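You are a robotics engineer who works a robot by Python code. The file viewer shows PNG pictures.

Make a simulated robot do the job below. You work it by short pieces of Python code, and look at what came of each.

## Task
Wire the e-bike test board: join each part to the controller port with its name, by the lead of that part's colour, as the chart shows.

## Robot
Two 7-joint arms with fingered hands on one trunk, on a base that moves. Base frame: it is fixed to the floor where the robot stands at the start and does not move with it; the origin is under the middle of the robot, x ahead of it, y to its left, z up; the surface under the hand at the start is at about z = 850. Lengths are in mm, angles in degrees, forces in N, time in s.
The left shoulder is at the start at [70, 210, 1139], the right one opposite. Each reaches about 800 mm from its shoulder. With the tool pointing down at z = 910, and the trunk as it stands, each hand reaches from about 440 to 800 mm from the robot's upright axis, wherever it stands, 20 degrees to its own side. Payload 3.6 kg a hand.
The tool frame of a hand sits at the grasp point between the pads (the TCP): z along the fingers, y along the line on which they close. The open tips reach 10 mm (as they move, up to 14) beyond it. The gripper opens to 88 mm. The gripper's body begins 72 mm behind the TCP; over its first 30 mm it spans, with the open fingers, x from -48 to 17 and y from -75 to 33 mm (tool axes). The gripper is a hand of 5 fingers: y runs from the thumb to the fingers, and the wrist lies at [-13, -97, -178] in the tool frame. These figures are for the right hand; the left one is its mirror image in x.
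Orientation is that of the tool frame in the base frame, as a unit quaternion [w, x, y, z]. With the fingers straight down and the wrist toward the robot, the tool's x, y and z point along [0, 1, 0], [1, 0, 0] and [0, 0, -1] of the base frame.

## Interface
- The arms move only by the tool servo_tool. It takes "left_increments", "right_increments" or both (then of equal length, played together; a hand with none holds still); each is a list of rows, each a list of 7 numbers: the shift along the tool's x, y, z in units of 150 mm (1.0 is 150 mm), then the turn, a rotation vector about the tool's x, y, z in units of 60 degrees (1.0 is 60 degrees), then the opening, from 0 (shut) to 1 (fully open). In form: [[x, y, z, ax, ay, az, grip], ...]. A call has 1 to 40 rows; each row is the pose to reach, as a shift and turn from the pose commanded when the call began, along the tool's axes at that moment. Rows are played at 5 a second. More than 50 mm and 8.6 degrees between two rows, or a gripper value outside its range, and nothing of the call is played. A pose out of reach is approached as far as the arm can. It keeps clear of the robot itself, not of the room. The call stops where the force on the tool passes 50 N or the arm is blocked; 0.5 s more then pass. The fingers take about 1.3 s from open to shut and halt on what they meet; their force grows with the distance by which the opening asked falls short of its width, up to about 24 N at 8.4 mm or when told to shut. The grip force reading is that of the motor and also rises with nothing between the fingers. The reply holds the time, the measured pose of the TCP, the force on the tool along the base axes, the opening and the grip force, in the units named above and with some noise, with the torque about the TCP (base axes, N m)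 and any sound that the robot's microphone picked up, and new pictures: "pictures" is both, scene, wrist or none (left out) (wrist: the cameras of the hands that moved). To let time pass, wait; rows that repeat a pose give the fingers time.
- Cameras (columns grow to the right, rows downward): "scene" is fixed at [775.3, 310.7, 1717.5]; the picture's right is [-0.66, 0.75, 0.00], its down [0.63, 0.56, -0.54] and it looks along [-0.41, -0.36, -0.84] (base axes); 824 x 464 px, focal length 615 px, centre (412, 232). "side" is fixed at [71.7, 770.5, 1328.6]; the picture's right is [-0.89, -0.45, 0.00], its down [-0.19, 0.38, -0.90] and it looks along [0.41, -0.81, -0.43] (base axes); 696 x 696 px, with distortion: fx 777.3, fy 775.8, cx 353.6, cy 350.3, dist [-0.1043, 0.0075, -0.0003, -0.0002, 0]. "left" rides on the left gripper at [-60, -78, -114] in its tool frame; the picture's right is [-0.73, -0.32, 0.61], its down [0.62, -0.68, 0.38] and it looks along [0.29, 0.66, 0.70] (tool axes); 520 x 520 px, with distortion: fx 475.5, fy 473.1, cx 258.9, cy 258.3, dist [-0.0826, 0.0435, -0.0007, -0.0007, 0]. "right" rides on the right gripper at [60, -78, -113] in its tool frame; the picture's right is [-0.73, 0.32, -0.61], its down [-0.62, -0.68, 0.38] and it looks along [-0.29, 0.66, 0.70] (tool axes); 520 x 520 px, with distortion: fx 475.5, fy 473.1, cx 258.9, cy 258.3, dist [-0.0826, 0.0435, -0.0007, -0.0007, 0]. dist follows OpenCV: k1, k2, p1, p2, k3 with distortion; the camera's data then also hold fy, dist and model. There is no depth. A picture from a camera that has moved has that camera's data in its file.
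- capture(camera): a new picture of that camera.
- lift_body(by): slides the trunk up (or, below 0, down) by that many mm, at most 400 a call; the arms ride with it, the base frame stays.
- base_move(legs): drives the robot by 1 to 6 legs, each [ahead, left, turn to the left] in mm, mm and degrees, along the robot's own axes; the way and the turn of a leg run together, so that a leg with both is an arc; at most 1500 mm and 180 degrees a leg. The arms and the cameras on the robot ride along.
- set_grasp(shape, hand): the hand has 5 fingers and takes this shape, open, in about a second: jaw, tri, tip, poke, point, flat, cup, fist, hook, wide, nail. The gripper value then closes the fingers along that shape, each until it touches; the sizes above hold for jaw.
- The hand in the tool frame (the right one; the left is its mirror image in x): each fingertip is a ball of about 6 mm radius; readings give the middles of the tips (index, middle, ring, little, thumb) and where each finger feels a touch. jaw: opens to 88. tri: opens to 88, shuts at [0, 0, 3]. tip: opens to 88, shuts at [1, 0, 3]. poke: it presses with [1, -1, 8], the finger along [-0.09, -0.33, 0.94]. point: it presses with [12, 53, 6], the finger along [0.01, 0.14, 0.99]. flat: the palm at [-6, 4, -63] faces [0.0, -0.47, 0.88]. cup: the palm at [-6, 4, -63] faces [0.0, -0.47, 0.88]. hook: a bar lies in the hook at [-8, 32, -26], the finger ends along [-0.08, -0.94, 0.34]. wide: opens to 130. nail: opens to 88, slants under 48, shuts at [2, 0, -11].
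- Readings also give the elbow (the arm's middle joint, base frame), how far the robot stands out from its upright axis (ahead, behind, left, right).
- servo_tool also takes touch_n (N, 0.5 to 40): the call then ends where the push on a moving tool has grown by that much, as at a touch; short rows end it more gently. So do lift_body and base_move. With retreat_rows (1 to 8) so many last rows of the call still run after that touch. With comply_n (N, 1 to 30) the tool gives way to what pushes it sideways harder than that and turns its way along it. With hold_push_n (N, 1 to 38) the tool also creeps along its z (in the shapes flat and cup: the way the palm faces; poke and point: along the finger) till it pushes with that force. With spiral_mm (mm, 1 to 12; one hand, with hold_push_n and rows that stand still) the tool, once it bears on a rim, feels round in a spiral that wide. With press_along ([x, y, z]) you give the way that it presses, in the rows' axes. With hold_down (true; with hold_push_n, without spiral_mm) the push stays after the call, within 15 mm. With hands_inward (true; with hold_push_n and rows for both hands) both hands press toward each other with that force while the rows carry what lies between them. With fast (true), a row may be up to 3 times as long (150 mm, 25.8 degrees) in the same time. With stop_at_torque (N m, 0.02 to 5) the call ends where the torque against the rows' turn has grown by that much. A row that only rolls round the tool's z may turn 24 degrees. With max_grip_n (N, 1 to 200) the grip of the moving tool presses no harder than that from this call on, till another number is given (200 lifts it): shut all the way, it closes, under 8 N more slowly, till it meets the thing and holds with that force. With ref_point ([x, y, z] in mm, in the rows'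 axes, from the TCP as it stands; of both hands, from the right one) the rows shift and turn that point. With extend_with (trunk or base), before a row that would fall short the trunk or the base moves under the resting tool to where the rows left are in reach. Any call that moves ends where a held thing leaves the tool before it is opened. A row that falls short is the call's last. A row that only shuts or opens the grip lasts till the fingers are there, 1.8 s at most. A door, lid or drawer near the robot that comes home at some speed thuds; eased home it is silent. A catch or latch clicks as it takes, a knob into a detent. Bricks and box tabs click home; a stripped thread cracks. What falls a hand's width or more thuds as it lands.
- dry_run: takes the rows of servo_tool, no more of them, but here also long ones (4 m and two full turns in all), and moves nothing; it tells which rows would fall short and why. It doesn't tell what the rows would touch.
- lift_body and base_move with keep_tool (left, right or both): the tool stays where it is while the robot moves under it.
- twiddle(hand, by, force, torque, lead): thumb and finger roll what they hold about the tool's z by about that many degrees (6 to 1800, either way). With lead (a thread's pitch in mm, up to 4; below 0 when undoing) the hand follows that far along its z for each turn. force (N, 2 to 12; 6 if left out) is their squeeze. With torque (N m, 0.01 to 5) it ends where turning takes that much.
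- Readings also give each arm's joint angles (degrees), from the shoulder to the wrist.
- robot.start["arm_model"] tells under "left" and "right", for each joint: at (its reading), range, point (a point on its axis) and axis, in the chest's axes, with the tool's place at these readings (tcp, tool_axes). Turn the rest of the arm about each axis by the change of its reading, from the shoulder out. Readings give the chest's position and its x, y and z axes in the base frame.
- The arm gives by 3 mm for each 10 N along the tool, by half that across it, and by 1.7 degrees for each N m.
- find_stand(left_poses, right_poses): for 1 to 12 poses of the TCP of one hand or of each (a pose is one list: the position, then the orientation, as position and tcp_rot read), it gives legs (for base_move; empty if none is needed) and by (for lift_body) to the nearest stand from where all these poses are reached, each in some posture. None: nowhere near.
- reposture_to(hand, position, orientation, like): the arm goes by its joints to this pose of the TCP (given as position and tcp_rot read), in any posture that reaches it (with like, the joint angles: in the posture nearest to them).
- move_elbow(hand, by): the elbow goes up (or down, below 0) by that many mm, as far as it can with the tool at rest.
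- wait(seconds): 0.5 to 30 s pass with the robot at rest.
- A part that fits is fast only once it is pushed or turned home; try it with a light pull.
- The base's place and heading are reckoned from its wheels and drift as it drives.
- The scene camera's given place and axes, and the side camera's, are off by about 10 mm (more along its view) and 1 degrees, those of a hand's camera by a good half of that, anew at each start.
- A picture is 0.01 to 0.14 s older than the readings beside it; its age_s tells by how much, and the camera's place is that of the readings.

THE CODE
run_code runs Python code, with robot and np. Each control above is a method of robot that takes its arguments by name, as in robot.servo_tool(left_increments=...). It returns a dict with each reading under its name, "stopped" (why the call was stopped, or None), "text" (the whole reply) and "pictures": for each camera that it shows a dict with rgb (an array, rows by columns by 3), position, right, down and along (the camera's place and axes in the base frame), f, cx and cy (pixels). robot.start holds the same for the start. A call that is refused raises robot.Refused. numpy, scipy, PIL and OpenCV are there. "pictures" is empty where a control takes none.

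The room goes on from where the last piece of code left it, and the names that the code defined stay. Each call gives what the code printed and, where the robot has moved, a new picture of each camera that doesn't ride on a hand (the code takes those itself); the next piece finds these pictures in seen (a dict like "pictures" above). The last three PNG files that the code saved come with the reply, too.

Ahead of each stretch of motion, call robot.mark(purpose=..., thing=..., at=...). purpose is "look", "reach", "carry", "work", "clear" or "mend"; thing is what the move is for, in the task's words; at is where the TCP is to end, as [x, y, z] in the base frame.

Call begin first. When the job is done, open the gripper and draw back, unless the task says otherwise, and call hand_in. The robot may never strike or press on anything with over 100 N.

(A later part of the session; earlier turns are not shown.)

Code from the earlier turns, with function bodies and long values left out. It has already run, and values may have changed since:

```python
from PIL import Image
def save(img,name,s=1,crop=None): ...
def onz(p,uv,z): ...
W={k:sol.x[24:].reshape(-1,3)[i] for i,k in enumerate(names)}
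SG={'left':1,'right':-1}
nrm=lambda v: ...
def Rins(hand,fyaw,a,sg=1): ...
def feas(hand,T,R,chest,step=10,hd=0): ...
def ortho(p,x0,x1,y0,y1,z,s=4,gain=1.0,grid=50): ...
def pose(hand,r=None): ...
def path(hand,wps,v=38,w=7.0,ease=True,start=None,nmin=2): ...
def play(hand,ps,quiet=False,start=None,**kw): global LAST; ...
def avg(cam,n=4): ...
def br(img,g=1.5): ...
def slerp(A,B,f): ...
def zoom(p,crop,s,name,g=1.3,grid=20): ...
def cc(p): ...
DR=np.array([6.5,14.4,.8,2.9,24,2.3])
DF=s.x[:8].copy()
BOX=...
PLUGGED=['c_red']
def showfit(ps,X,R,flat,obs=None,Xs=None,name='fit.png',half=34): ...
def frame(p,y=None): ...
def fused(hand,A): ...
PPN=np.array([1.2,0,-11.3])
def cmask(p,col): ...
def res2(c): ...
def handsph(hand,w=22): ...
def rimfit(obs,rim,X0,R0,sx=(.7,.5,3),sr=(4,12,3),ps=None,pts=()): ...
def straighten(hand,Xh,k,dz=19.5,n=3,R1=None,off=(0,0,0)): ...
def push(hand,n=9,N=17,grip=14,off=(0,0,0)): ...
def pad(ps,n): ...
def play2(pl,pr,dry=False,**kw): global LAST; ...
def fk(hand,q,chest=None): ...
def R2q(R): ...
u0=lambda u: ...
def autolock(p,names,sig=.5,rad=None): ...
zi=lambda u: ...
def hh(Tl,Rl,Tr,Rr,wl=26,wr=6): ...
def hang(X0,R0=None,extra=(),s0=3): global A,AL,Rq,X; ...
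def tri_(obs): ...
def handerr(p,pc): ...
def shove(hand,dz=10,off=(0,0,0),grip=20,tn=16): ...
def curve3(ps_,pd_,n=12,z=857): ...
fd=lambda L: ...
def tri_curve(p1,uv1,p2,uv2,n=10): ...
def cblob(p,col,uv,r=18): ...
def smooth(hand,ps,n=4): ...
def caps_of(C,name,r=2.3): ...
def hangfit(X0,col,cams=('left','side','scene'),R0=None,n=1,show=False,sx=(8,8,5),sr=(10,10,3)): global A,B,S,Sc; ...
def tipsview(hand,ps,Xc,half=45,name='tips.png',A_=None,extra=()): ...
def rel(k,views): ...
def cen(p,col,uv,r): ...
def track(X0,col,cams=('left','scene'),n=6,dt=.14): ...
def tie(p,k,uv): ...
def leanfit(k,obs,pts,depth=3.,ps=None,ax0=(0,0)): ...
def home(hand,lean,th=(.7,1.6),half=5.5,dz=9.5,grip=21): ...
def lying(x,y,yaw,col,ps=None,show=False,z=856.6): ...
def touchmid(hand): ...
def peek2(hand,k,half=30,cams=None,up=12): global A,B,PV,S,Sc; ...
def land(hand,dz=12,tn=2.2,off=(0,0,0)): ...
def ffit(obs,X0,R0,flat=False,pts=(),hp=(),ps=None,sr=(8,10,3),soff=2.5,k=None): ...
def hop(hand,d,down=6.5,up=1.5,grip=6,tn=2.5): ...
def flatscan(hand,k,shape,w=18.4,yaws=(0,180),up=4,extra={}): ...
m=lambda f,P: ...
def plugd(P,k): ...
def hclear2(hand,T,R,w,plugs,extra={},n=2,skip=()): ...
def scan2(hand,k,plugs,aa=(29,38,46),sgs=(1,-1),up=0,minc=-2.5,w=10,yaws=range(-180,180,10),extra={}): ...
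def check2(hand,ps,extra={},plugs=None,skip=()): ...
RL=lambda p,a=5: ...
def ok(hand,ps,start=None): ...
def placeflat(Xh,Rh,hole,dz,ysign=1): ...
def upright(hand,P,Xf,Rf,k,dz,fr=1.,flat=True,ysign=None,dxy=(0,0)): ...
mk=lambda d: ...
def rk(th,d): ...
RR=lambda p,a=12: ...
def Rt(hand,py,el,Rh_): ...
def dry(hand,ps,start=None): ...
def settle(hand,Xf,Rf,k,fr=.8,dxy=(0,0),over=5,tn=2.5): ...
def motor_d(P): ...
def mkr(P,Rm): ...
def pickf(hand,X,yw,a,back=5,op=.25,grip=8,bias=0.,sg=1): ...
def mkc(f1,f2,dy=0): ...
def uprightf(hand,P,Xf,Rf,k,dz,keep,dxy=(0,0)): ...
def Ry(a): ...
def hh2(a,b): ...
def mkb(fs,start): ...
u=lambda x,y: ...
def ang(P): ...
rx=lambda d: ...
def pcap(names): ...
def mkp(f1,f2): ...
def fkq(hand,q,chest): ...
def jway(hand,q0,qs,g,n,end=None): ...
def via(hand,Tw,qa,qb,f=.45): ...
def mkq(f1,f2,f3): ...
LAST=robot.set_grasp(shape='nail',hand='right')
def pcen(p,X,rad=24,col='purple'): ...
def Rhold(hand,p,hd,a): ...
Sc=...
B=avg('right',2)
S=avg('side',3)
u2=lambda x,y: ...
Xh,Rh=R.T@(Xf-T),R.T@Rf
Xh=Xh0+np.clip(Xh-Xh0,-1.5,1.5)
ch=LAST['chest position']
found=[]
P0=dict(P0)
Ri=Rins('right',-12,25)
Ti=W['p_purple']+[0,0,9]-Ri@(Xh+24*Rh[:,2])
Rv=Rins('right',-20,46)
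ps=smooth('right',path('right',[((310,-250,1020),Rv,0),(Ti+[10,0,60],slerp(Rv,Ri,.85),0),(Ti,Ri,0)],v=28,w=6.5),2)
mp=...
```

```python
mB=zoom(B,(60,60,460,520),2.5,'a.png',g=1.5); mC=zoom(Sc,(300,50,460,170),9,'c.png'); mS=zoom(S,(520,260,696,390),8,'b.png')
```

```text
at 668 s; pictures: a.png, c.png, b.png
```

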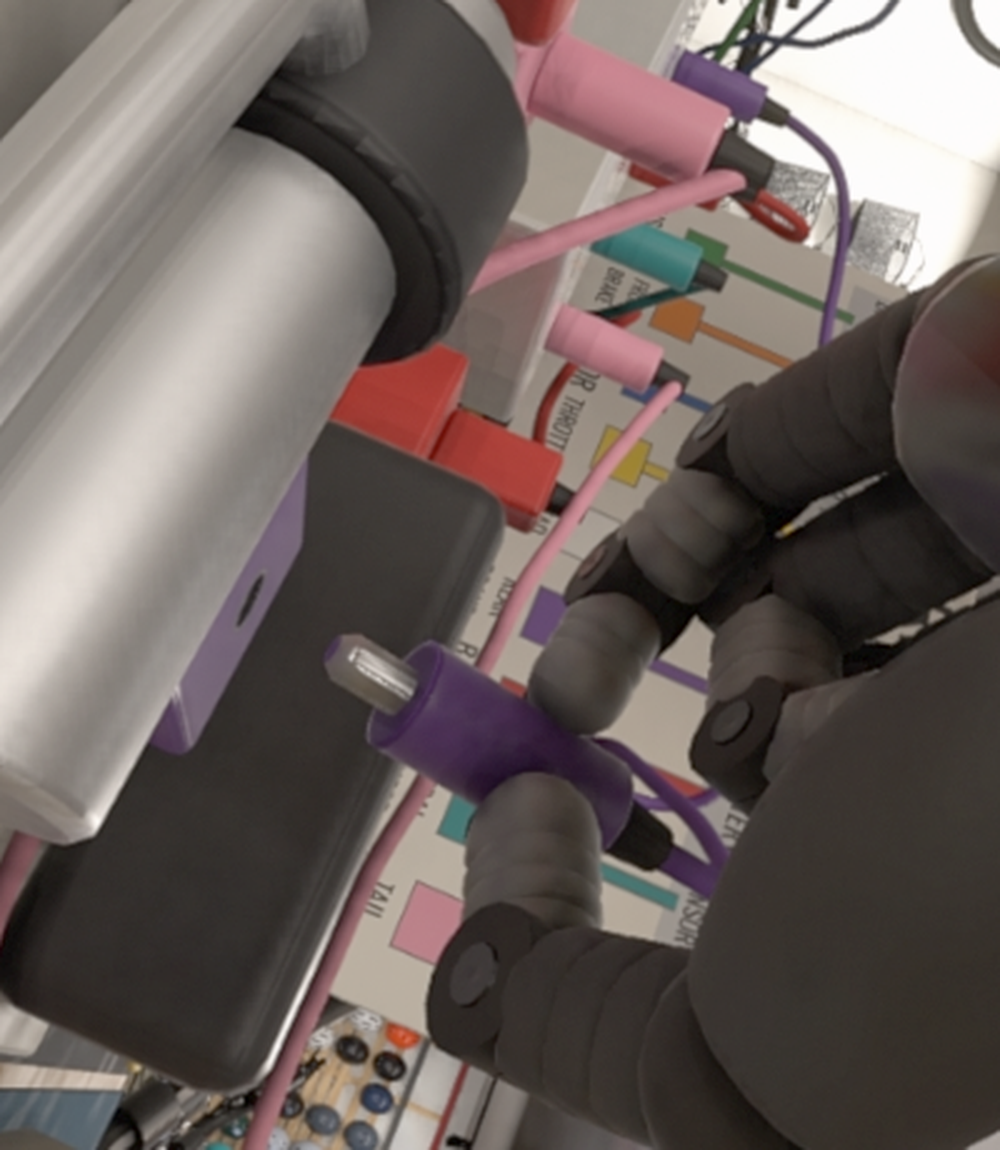

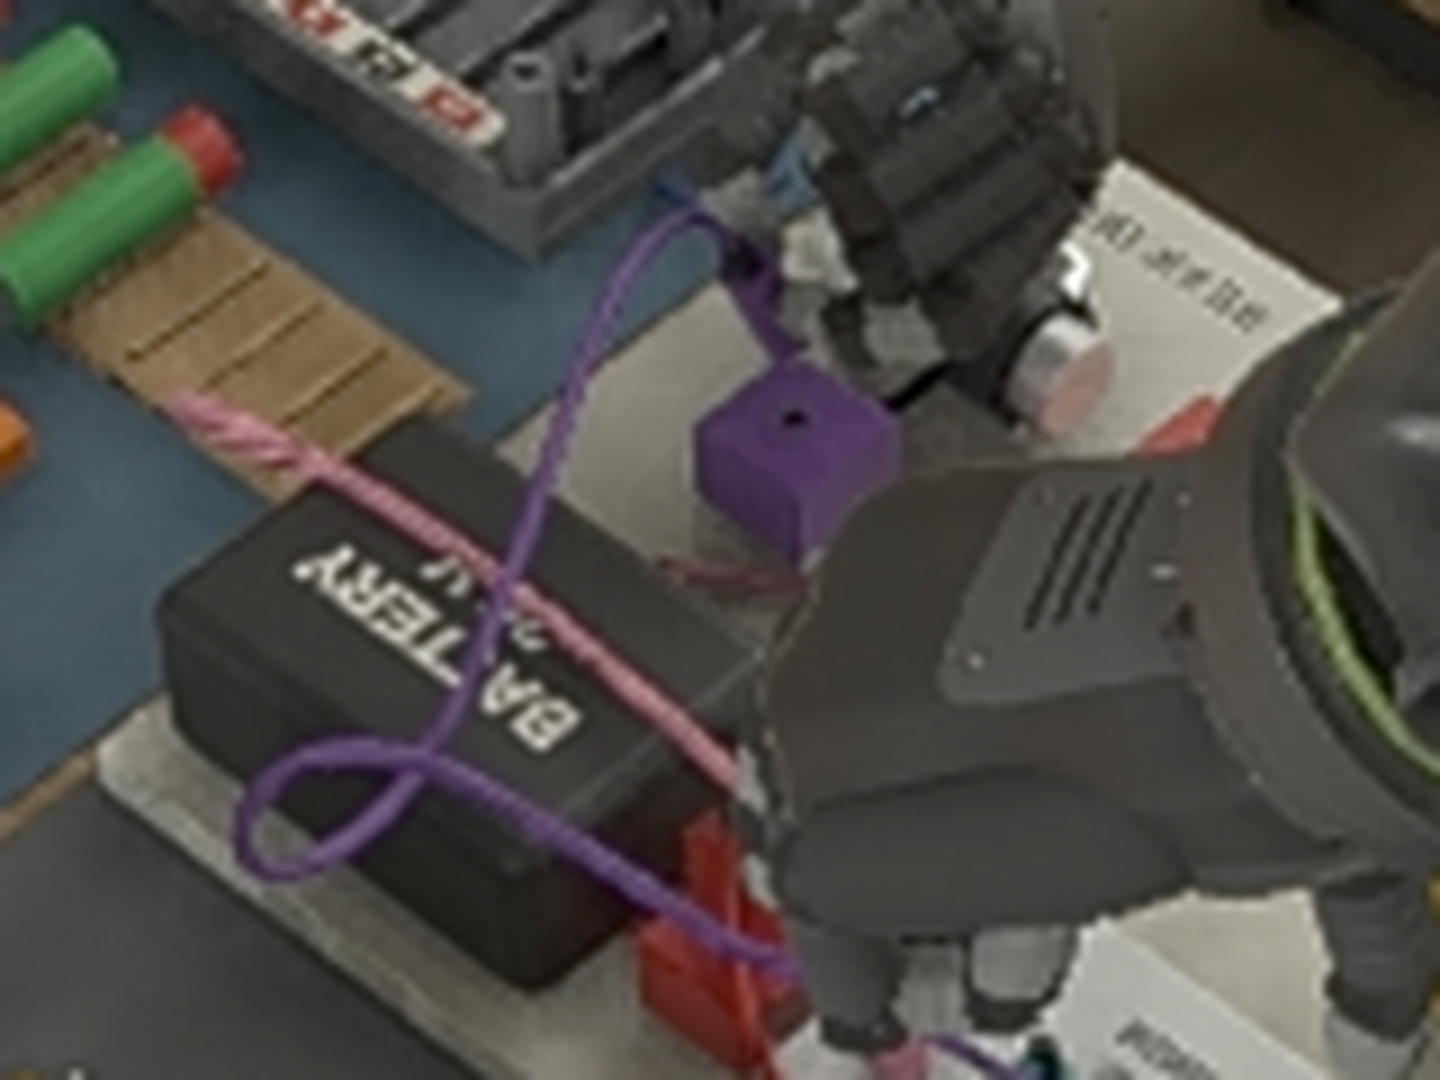

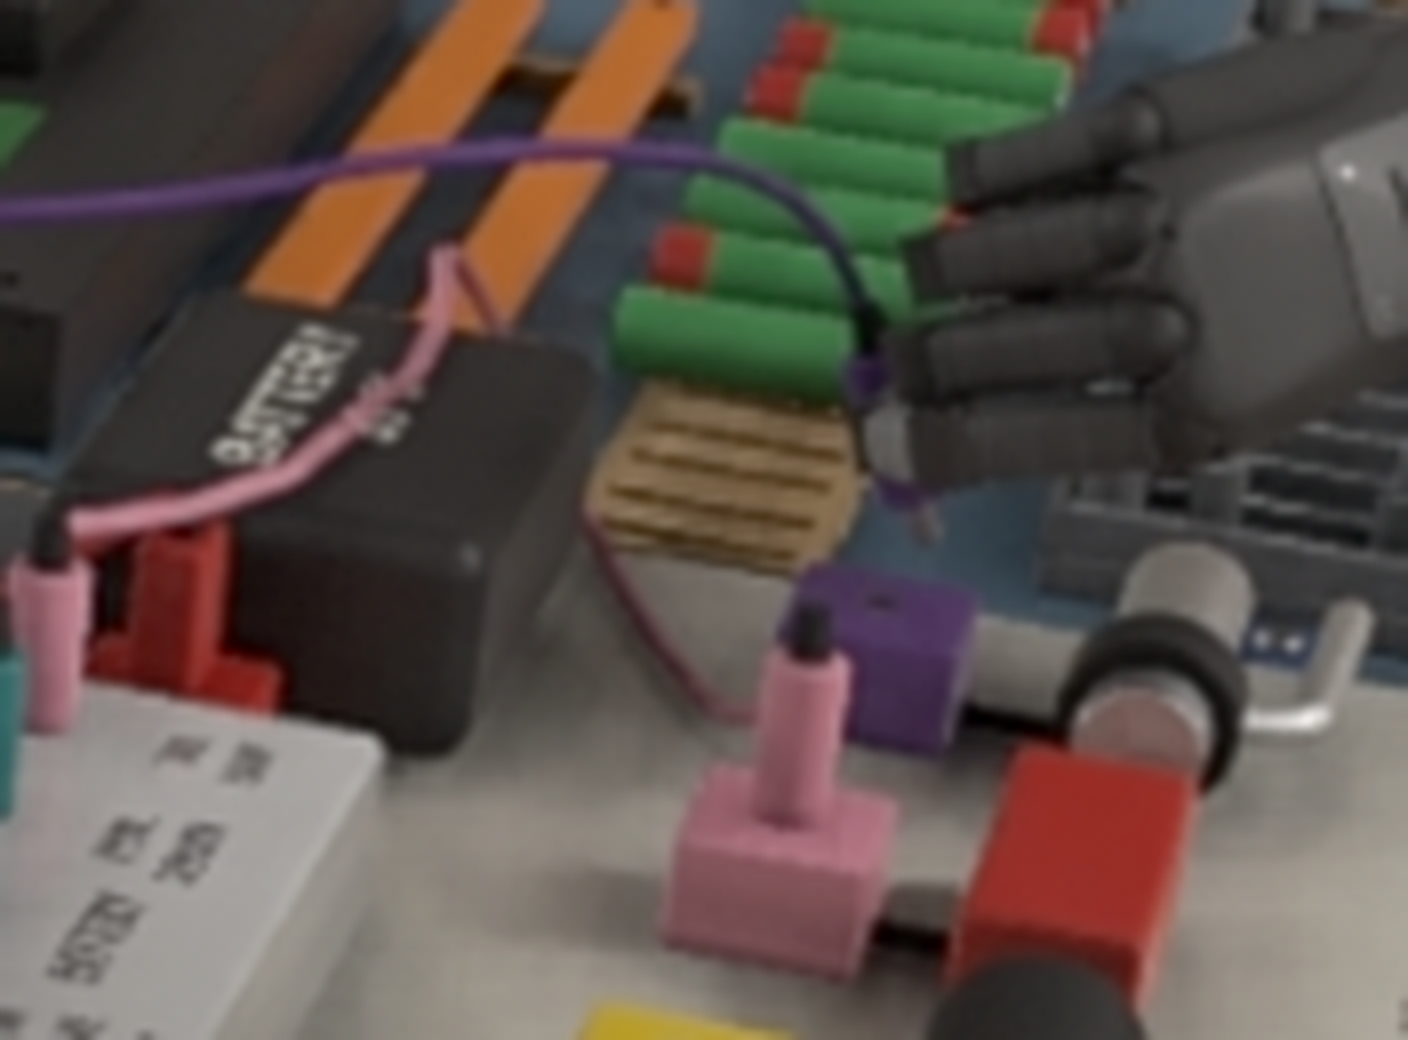

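```python
print(BOX['rb'],BOX['batt'])
print('top back corner',tri_([(B,mB(497,508)),(S,mS(472,550)),(Sc,mC(765,655))]))
print('far top corner',tri_([(B,mB(235,1085)),(S,mS(597,365)),(Sc,mC(425,422))]))
print('bottom near (z=860)',onz(cc(S),mS(455,750),861),' far bottom',onz(cc(B),mB(5,985),861))
print(tri_curve(Sc,[mC(*p_) for p_ in[(662,562),(730,580),(800,585)]],S,[mS(*p_) for p_ in[(590,515),(640,620),(700,705),(730,718),(757,715)]],5).round(1))
print(tri_curve(S,[mS(*p_) for p_ in[(590,515),(640,620)]],B,[mB(*p_) for p_ in[(60,780),(25,850),(0,915)]],4).round(1))
T,R=fused('right',B); Xw=T+R@Xh; R0=frame(nrm(np.array([-.37,.05,-.93])),R[:,1])
obs=[(B,'b',[mp[0](*p_) for p_ in [(328,271),(375,300),(420,330),(525,402),(260,375),(310,405),(365,438),(505,488)]]),
     (B,'p',[mp[0](*p_) for p_ in [(243,264),(290,290),(216,308),(265,338),(214,285)]]),
     (Sc,'b',[mp[2](*p_) for p_ in [(1412,165),(1455,245),(1500,318)]])]
Xf,Rf,off=ffit(obs,Xw,R0,False,[(S,mp[1](985,368),21.5,.5),(S,mp[1](880,45),-17,.6)],[(B,mp[0](139,230),W['p_purple'],.7)],[B,S,Sc],sr=(8,15,3),soff=2,k='p_purple')
print('in tool',R.T@(Xf-T),R.T@Rf[:,2])
```

```text
((95, -335, 0), (143, -255, 890)) ((238, -330, 0), (322, -232, 907))
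top back corner [ 241.08 -237.73  904.16]
far top corner [ 240.28 -337.94  902.88]
bottom near (z=860) [ 241.29 -249.09  861.  ]  far bottom [ 273.15 -339.51  861.  ]
[[ 220.  -291.2  877.1    0. ]
 [ 202.5 -299.8  854.9    0. ]
 [ 211.6 -279.9  873.4    0. ]
 [ 214.  -266.9  883.7    0. ]
 [ 198.3 -272.5  867.     0. ]]
[[ 234.9 -333.3  869.2   11.3]
 [ 231.4 -332.2  866.8    4.6]
 [ 227.2 -327.3  864.9    0. ]
 [ 221.3 -313.   864.8    0.2]]
ffit [-0.2 -2.7 -0.9  3.9  2.4 -0.  -0.5 -0.5  0.4] res [ 0.9  0.5 -0.1 -2.1  0.8 -0.9 -0.6  0.4 -1.3 -0.9  0.1 -0.5 -0.5 -1.  -0.7  0.1  0.4  0.1 -0.1 -1.6 -0.   0.3] axis [-0.42 -0.01 -0.91]
   ball-hole [-6.3 -3.7 13.4] centre [ 2.6 -3.5 32.7]
in tool [ 5.66 -2.92 -5.95] [ 1.   -0.1   0.01]
at 668 s; pictures: fit.png
```

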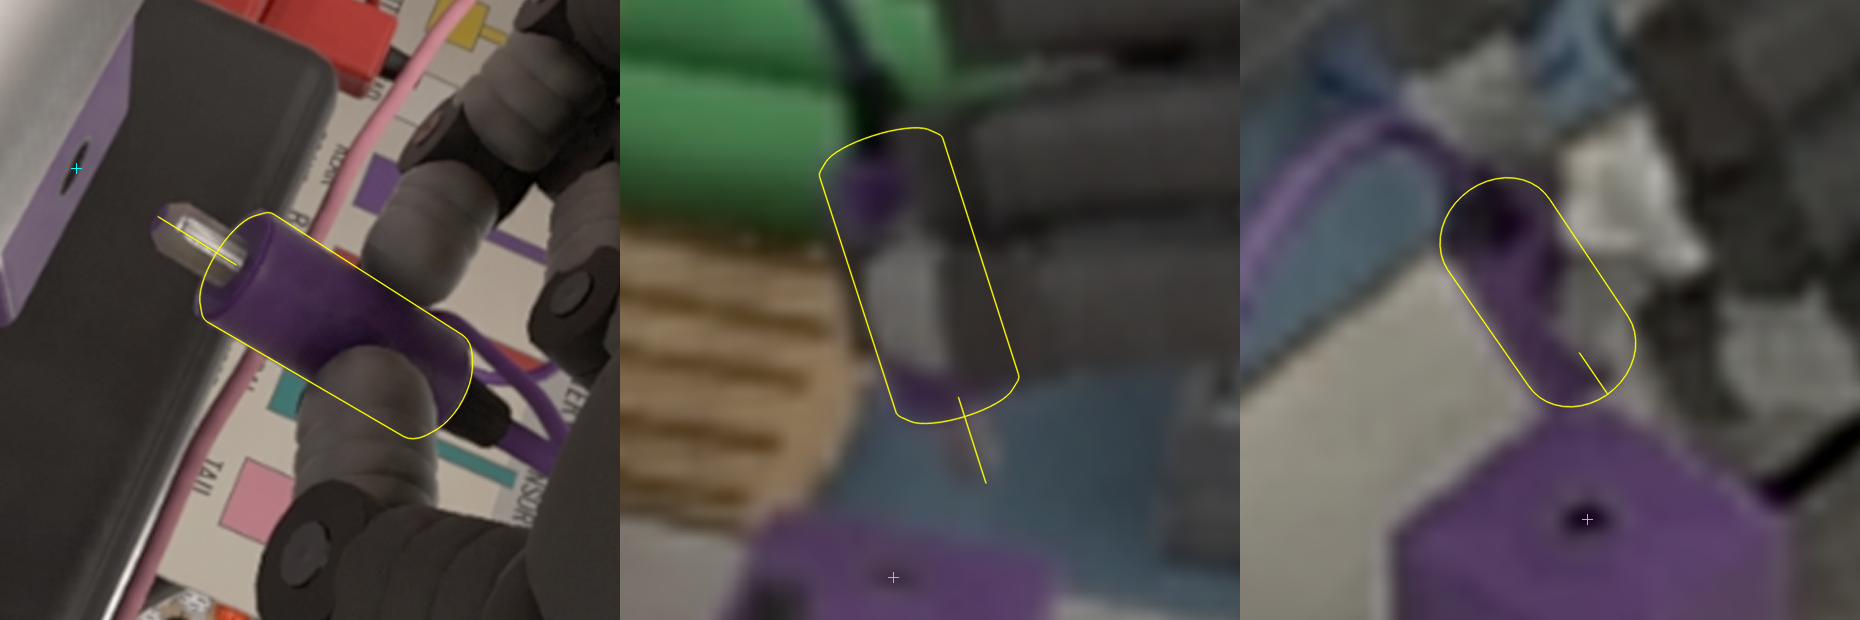

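```python
Rw_=Rins('right',0,31); tm=np.array([3.1,-2.6,-10.7]); st=fused('right',B); tc=lambda P:np.array(P,float)-Rw_@tm
ps=path('right',[(tc((212,-290,922)),slerp(st[1],Rw_,.8),0),(tc((220,-288,900)),Rw_,0)],v=14,w=4.5,start=st)+[(tc((224.5,-288,895)),Rw_,0),(tc((227.5,-288,891)),Rw_,0),(tc((228.5,-288,889.5)),Rw_,0)]
print(hclear2('right',tc((233,-288,889.5)),Rw_,15,PLUGGED,{},4))
if ok('right',ps,st):
    robot.mark(purpose='mend',thing='seat the purple plug deeper in the pinch',at=[float(v) for v in ps[-1][0]])
    play('right',ps,start=st,max_grip_n=3)
    T0,R0=pose('right'); play('right',[(T0,R0,0)]*2,hold_push_n=2,press_along=list(R0.T@[1,0,0])); print(LAST['right_fingertips'])
    B=avg('right',2); S=avg('side',4); Sc=avg('scene',4)
    mp=tipsview('right',[B,S,Sc],np.array([232,-288,886.]),half=40,A_=B)
```

```text
[(-1.9, 'batt', 0), (18.3, 'p_purple', 10), (23.2, 'rb', 74), (23.5, 'board', 0)]
every row is in reach
t 669.3 right pos [223.4, -288.0, 911.0] F [0.5, -0.2, 0.7] M [-0.02, 0.0, -0.01] w 0.0 gf 2.9 q [-34.3, 71.6, -48.3, 105.9, 55.0, 40.6, -94.2] chest 1382.3 stopped stopped in row 6 (right hand): the held thing left the tool; the commanded pose is now the measured one
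   > right joints allow a turn about the tool's z of: [250.0, -20.0]
   > stopped in row 6 (right hand): the held thing left the tool; the commanded pose is now the measured one
t 670.3 right pos [225.8, -287.1, 910.7] F [-0.6, 0.3, -0.9] M [0.01, 0.04, 0.03] w 0.0 gf 2.6 q [-34.2, 71.5, -48.2, 106.0, 55.0, 40.5, -94.3] chest 1382.3 stopped None
   > left_mean force: [-0.24, -0.12, -0.04]
   > right_mean force: [-0.06, -0.11, 0.04]
   > right joints allow a turn about the tool's z of: [250.0, -20.0]
[[3.7, 2.6, -9.4], [-6.9, -3.1, -44.6], [-21.0, -5.0, -50.8], [-30.7, -5.6, -56.0], [1.4, -5.8, -11.5]]
at 670 s; pictures: scene, side, tips.png
```

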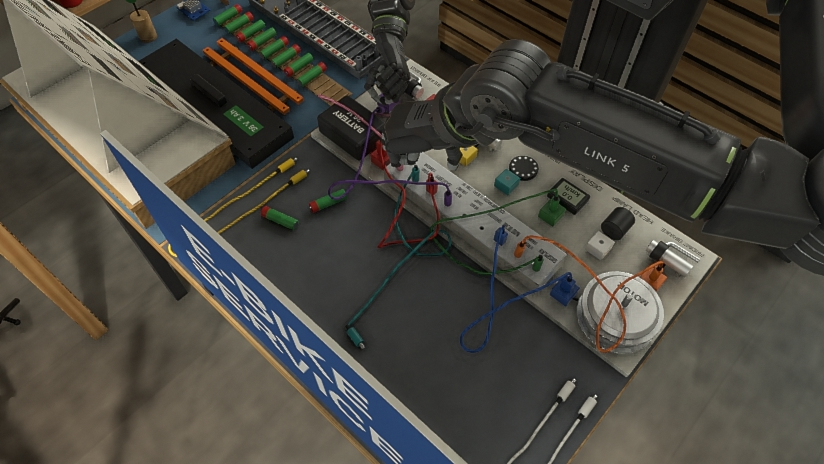

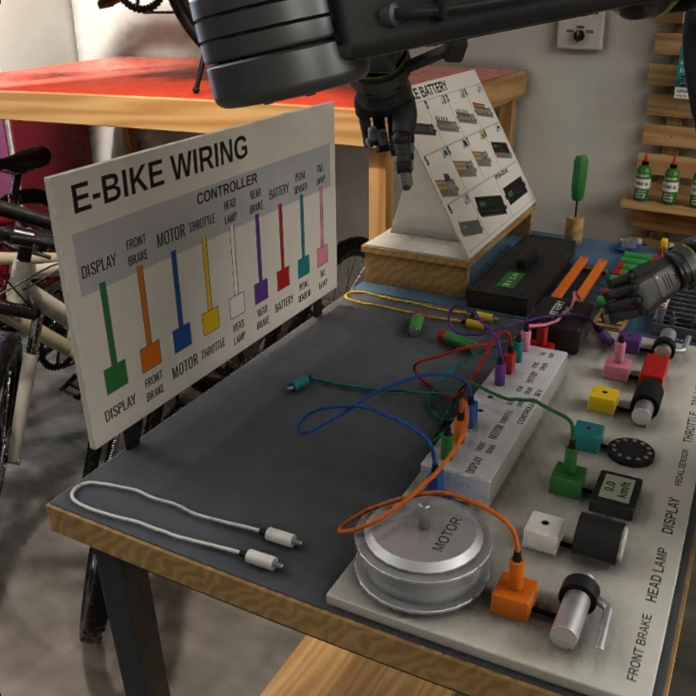

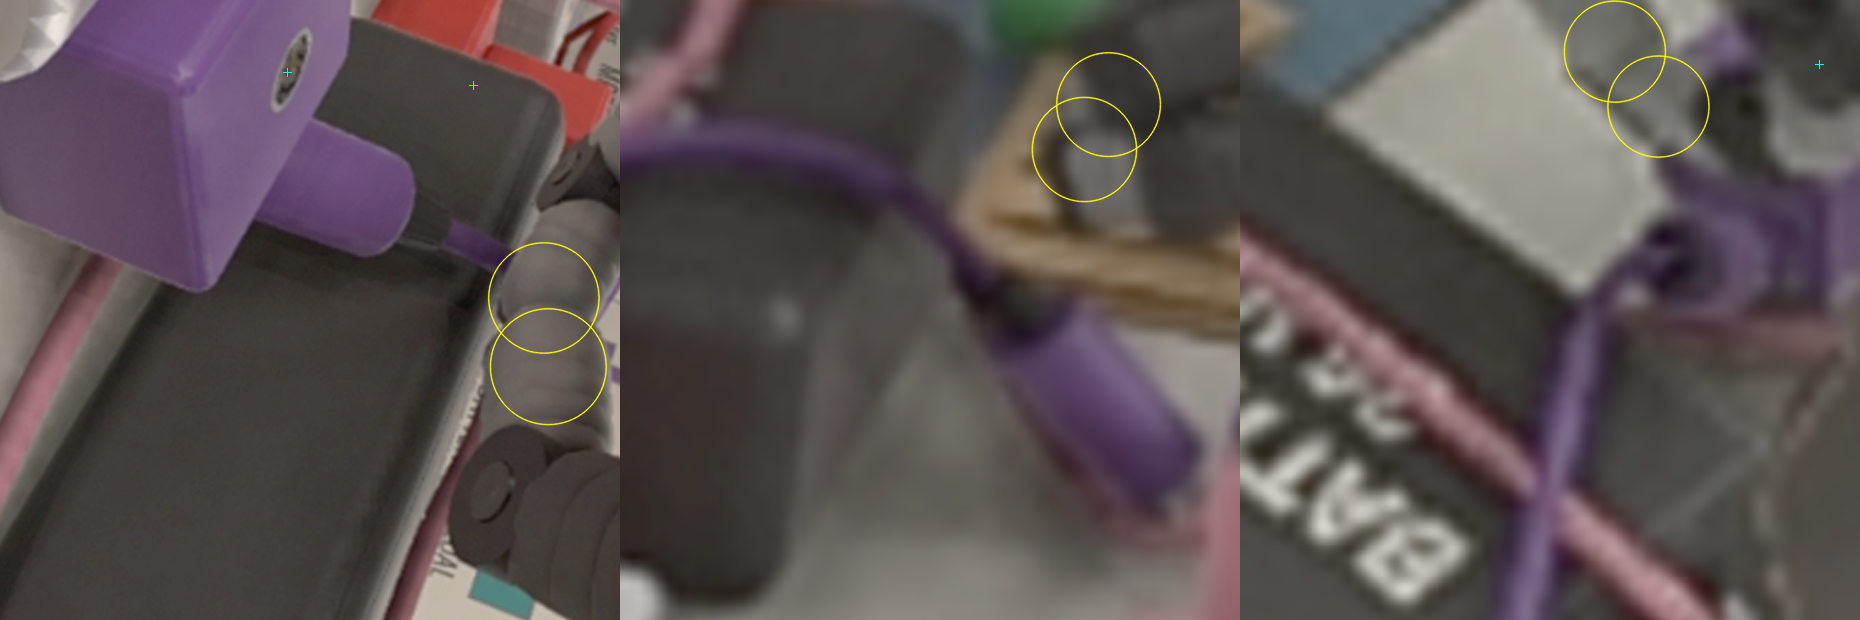

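```python
B=avg('right',3); S=avg('side',6); Sc=avg('scene',6); A=avg('left',2)
mp=tipsview('right',[B,S,Sc],np.array([215,-280,880.]),half=40,A_=B); mS=zoom(S,(400,270,660,400),5,'b.png'); save(br(A['rgb'],1.4),'c.png',1.8)
```

```text
at 670 s; pictures: tips.png, b.png, c.png
```

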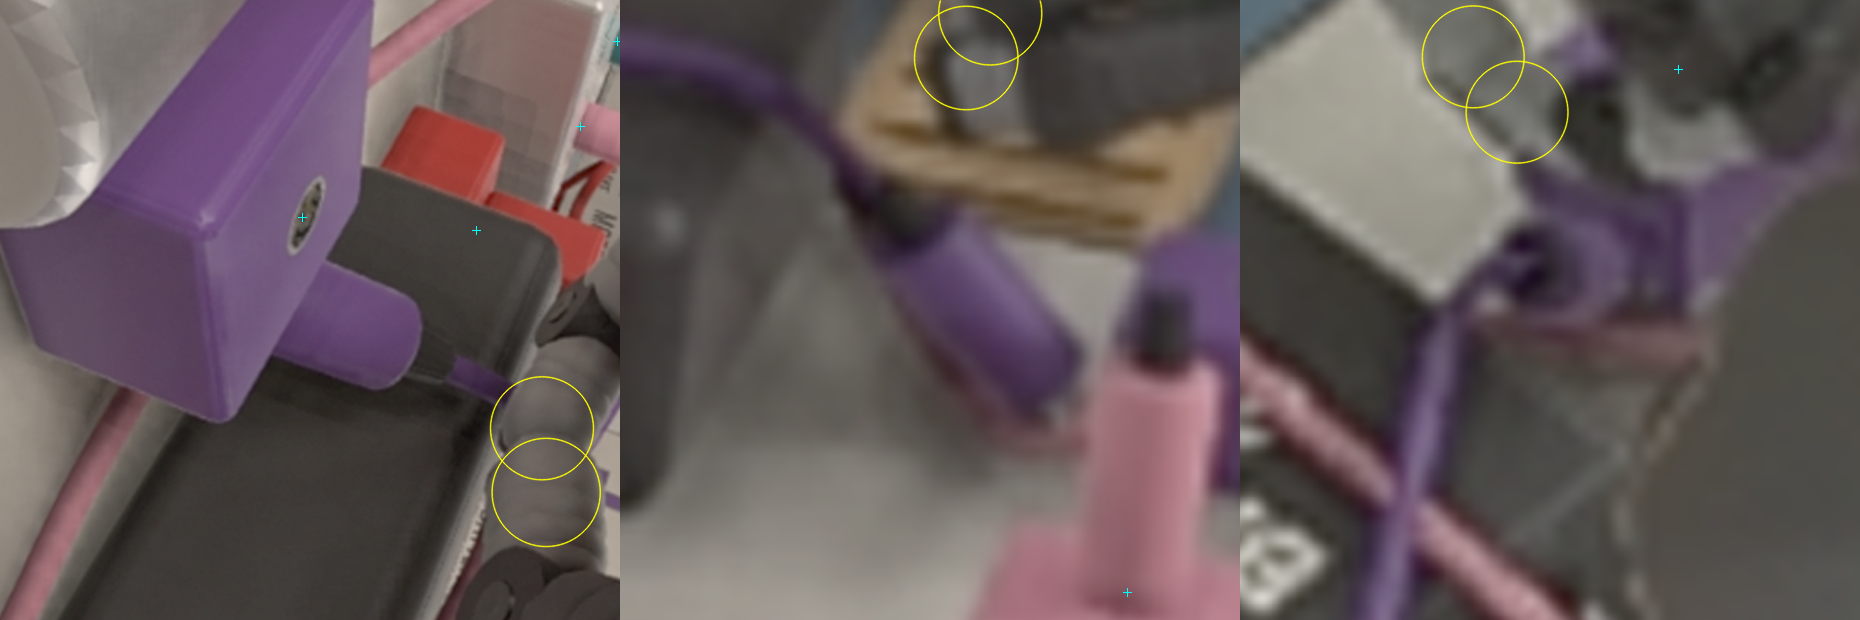

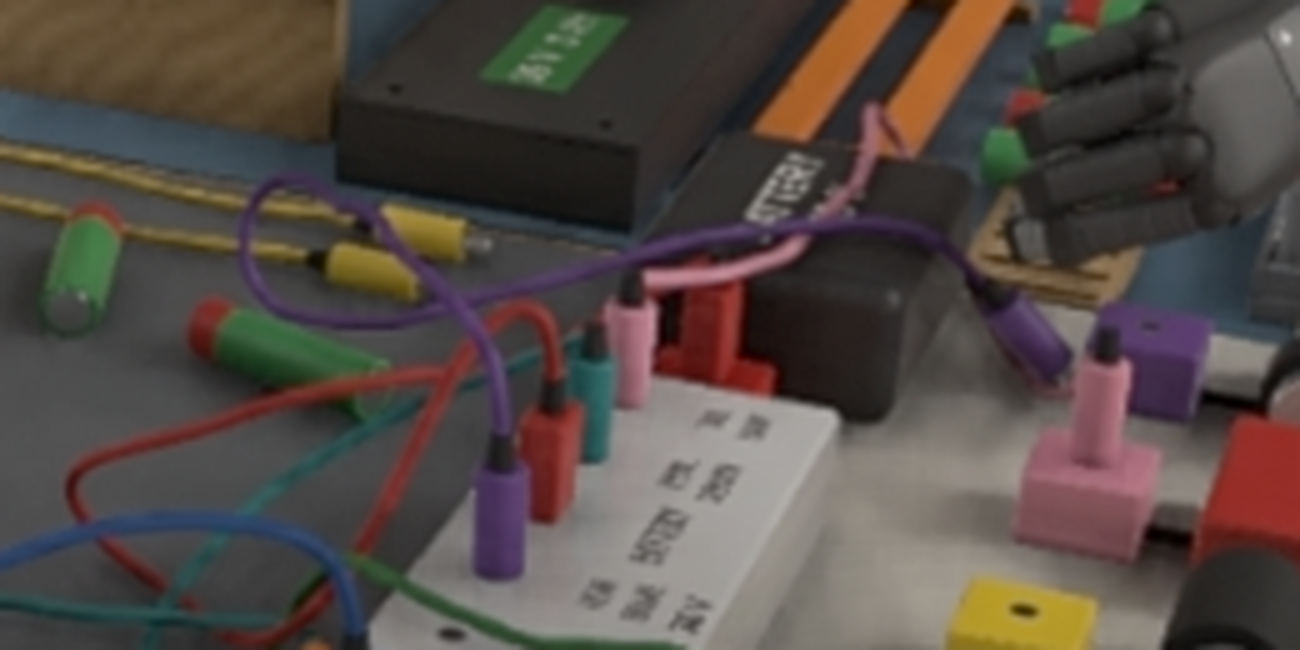

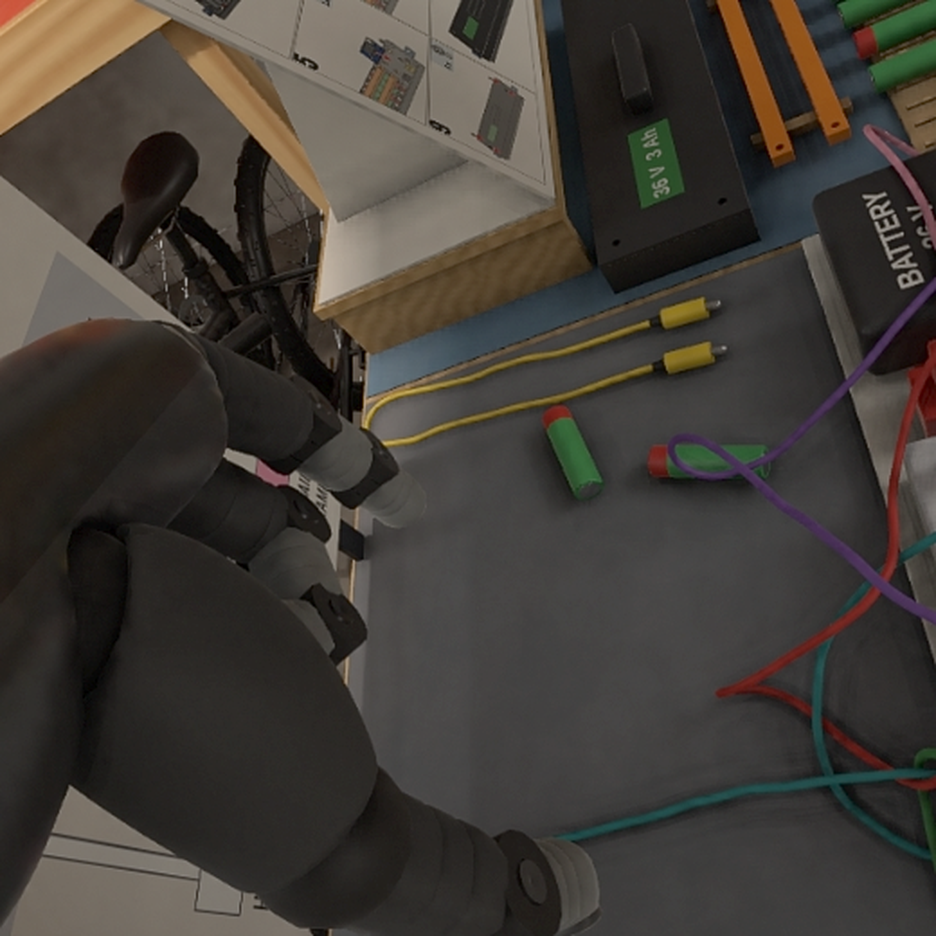

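```python
X0=np.array([213,-282,878.]); R0=frame(nrm(np.array([-.64,0,-.77])),np.array([0,1.,0]))
obs=[(B,'b',[mp[0](*p_) for p_ in [(330,262),(375,280),(408,298),(275,356),(330,376),(372,389),(420,335)]]),
     (S,'b',[mp[1](*p_) for p_ in [(975,212),(1030,280),(1080,345),(885,275),(945,345),(1010,412)]]),
     (Sc,'b',[mp[2](*p_) for p_ in [(1630,270),(1600,222),(1590,320),(1510,290)]])]
Xf,Rf,off=ffit(obs,X0,R0,False,[(S,mp[1](908,218),-18.5,.5),(Sc,mp[2](1535,265),-19,.6),(B,mp[0](450,372),-23.3,.6)],[(B,mp[0](307,215),W['p_purple'],.7)],[B,S,Sc],sr=(15,15,3),soff=2,k='p_purple')
print(Xf,Xf+24*Rf[:,2]); p=Rf[:,2]
for hd in(-20,0,20):
  for a in(15,22,28):
    Rg=Rhold('right',p,hd,a); Tg=Xf-3.5*p-Rg@np.array([2.5,-2,-11.])
    print(hd,a,round(feas('right',Tg,Rg,ch,15)[0]),round(np.degrees(np.arcsin(-Rg[2,2]))),hclear2('right',Tg,Rg,21,PLUGGED,{},4))
```

```text
ffit [-2.9 -1.6  3.4 20.1 -0.2 -0.  -1.9 -1.7  0.2] res [ 0.4  1.5 -0.5  0.6  0.6 -0.7 -5.5  0.2 -0.5 -0.9  0.2  0.6  1.   0.5  0.2  0.1 -2.5 -2.9 -3.1 -1.  -0.2 -1.  -3.8  0.1  0.6] axis [-0.6  -0.34 -0.72]
   ball-hole [ 20.3   2.8 -19.2] centre [33.  10.1 -3.7]
[ 210.1  -283.63  881.41] [ 195.75 -291.87  864.02]
-20 15 24 32 [(-7.0, 'batt', 51), (0.6, 'board', 3), (10.6, 'mat', 3), (10.7, 'p_pink', 11)]
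-20 22 22 37 [(-8.0, 'batt', 51), (0.8, 'board', 3), (10.8, 'mat', 3), (11.4, 'p_pink', 11)]
-20 28 21 41 [(-8.0, 'batt', 51), (0.9, 'board', 3), (10.9, 'mat', 3), (12.1, 'p_purple', 12)]
0 15 24 45 [(0.1, 'batt', 51), (5.9, 'board', 3), (14.7, 'p_purple', 12), (15.9, 'mat', 3)]
0 22 23 51 [(-4.6, 'batt', 51), (6.1, 'board', 3), (14.9, 'p_purple', 12), (16.1, 'mat', 3)]
0 28 22 55 [(-7.3, 'batt', 51), (6.2, 'board', 3), (15.0, 'p_purple', 12), (16.2, 'mat', 3)]
20 15 33 57 [(9.0, 'batt', 51), (13.2, 'p_purple', 0), (14.2, 'board', 0), (24.2, 'mat', 0)]
20 22 31 63 [(3.6, 'batt', 51), (13.1, 'p_purple', 0), (14.1, 'board', 0), (24.1, 'mat', 0)]
20 28 31 69 [(-1.1, 'batt', 51), (13.1, 'p_purple', 0), (14.1, 'board', 0), (24.1, 'mat', 0)]
at 670 s; pictures: fit.png
```

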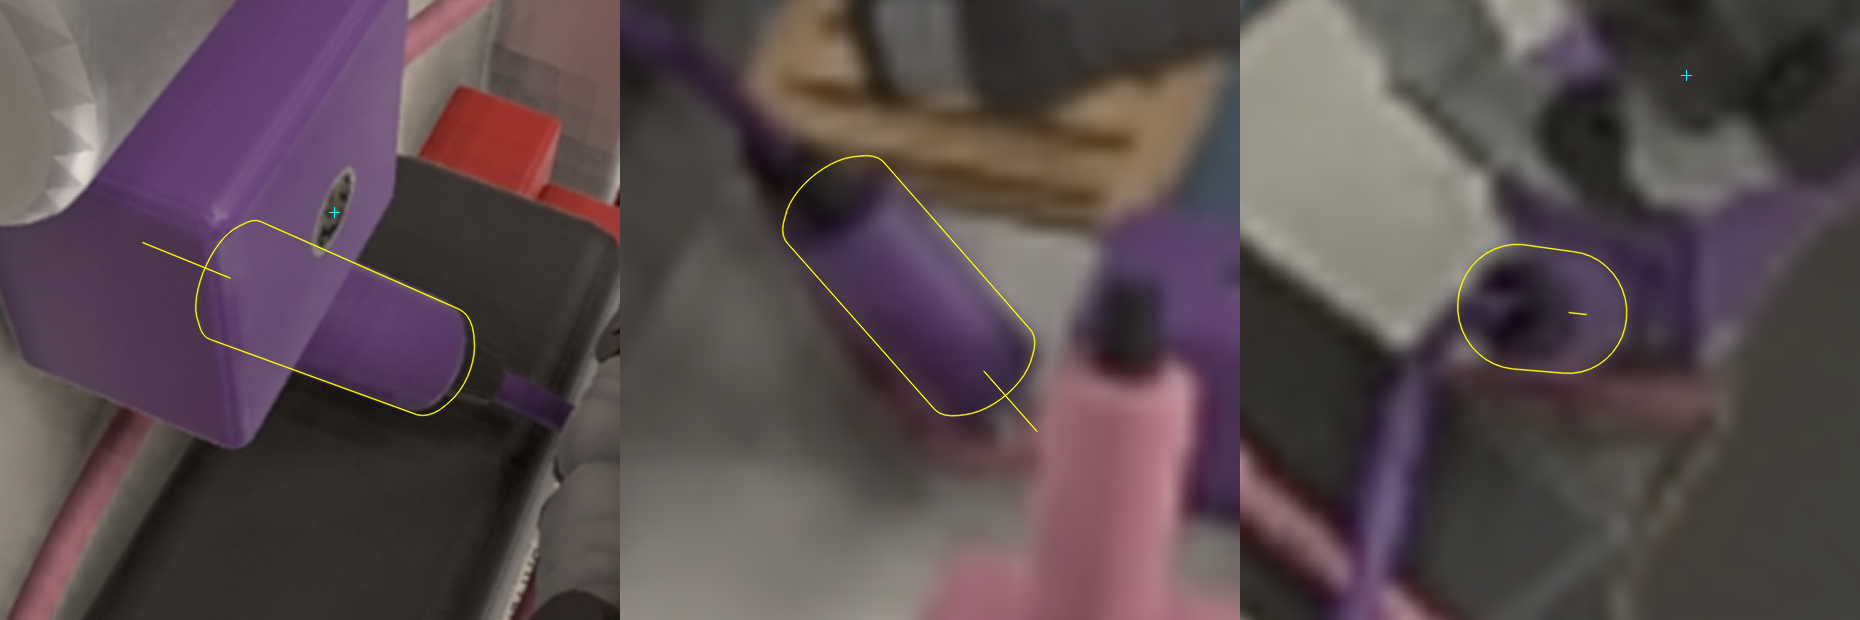

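```python
import inspect
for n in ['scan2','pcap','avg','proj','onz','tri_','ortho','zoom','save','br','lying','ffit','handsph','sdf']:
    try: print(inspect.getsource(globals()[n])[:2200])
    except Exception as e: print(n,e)
print(DR,DF,PPN,SG)
Sc=avg('scene',6); S=avg('side',6); B=avg('right',4)
Image.fromarray(Sc['rgb'].astype(np.uint8)).resize((1648,928),Image.BICUBIC).save('sc.png')
Image.fromarray(S['rgb'].astype(np.uint8)).resize((1044,1044),Image.BICUBIC).save('sd.png')
showfit([B,S,Sc],Xf,Rf,False,half=45)
print(Xf,Rf[:,2])
```

```text
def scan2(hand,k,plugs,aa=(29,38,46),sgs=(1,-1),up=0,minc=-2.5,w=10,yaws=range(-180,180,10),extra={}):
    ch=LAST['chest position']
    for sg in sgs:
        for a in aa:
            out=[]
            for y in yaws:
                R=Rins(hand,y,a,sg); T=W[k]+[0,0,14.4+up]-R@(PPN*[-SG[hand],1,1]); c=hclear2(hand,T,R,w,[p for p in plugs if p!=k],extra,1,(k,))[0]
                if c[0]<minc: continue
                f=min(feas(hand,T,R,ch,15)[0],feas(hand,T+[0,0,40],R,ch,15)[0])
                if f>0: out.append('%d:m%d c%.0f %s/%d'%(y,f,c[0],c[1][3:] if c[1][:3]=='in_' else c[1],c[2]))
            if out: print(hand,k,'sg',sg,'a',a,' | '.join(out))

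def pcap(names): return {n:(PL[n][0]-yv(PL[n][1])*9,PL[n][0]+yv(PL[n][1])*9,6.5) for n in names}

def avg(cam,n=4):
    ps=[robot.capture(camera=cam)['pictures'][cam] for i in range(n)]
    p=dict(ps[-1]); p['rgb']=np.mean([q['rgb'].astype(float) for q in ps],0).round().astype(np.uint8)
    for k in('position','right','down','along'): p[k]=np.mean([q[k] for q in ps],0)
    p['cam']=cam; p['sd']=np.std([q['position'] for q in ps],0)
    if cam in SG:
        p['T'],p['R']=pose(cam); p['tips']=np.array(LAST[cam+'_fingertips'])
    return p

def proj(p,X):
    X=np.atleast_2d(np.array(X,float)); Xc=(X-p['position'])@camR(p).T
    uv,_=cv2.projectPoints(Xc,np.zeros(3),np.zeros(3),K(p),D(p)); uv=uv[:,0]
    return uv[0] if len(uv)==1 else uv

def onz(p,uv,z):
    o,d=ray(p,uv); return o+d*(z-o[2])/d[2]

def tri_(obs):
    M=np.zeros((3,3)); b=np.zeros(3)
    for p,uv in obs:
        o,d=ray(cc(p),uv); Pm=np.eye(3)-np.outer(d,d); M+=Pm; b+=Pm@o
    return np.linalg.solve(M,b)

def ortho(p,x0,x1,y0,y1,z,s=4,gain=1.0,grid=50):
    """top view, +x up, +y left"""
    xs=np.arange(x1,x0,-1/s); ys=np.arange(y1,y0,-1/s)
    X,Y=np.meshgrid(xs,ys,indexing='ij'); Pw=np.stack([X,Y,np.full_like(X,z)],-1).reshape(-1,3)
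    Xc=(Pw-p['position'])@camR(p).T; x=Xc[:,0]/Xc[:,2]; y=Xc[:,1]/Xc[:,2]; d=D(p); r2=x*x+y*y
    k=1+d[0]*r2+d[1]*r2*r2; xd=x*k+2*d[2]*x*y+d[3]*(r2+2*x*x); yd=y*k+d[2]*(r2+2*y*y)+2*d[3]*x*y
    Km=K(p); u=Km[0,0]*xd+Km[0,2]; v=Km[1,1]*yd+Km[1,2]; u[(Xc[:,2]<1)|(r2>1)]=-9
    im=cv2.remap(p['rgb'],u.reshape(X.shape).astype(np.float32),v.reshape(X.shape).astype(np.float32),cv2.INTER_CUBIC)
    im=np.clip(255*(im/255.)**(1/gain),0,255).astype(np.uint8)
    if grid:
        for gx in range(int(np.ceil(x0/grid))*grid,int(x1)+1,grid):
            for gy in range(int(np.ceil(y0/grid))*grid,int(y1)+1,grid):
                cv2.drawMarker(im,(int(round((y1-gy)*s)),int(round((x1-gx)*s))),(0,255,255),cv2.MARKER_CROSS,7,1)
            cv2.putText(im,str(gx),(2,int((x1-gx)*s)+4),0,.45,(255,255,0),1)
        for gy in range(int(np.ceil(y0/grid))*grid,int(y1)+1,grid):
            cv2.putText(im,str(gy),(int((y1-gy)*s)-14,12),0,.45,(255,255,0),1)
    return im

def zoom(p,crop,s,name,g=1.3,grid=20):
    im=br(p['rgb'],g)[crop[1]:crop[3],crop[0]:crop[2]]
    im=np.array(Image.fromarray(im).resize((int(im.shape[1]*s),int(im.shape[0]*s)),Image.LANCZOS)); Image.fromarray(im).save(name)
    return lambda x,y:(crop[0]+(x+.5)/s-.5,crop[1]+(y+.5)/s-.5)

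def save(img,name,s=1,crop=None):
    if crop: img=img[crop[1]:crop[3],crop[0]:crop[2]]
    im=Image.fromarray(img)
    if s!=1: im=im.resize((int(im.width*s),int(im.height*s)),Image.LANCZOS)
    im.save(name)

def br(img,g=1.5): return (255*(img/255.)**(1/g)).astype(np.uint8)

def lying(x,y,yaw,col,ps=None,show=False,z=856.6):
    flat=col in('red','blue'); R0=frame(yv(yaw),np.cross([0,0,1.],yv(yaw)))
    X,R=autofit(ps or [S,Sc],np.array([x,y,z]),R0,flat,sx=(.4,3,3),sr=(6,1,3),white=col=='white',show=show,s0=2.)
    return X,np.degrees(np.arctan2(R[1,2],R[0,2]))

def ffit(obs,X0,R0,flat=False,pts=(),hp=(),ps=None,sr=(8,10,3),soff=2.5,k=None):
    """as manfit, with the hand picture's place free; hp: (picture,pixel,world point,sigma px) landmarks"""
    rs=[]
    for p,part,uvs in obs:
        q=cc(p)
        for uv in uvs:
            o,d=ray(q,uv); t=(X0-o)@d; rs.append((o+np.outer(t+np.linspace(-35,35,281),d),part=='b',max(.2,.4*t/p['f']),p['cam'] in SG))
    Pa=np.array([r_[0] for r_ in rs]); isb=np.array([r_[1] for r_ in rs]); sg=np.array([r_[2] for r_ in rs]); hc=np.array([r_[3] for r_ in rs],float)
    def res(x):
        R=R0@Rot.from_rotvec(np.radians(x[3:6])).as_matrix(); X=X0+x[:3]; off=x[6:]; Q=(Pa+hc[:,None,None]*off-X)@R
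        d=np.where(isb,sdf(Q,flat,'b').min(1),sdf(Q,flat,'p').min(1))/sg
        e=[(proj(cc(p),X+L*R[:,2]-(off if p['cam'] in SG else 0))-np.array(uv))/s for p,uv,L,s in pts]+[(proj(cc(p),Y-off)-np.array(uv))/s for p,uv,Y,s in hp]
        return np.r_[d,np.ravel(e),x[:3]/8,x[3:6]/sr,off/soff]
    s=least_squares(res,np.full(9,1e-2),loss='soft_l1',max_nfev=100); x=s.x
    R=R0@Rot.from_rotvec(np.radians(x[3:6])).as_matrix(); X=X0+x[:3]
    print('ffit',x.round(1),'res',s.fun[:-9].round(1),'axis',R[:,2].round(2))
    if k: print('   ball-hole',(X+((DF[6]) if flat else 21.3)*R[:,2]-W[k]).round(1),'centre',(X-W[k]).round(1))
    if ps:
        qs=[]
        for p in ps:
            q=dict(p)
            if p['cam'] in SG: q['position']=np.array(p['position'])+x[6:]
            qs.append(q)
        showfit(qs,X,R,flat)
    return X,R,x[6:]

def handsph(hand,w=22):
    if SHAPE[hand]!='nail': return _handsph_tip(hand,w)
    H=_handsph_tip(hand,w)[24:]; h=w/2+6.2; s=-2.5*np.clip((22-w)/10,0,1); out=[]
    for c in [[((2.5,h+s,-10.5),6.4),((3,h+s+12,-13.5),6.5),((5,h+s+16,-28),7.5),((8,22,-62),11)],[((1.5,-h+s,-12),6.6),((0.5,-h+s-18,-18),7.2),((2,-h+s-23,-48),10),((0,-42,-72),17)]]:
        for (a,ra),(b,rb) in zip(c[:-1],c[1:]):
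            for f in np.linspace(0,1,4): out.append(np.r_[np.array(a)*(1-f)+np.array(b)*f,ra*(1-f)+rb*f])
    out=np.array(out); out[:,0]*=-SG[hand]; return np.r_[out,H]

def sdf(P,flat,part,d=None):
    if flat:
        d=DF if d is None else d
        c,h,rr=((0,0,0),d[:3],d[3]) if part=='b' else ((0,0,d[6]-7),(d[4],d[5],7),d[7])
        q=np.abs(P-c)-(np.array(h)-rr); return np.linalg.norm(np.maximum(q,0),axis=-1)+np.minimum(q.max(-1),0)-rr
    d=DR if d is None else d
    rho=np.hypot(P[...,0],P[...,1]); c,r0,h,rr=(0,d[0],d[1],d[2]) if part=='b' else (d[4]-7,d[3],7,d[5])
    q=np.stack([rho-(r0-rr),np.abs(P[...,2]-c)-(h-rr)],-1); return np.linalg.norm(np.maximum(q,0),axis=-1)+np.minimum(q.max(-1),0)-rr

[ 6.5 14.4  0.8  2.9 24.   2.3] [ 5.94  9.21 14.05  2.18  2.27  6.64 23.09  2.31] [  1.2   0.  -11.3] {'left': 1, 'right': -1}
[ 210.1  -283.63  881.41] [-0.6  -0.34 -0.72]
at 670 s; pictures: sc.png, sd.png, fit.png
```

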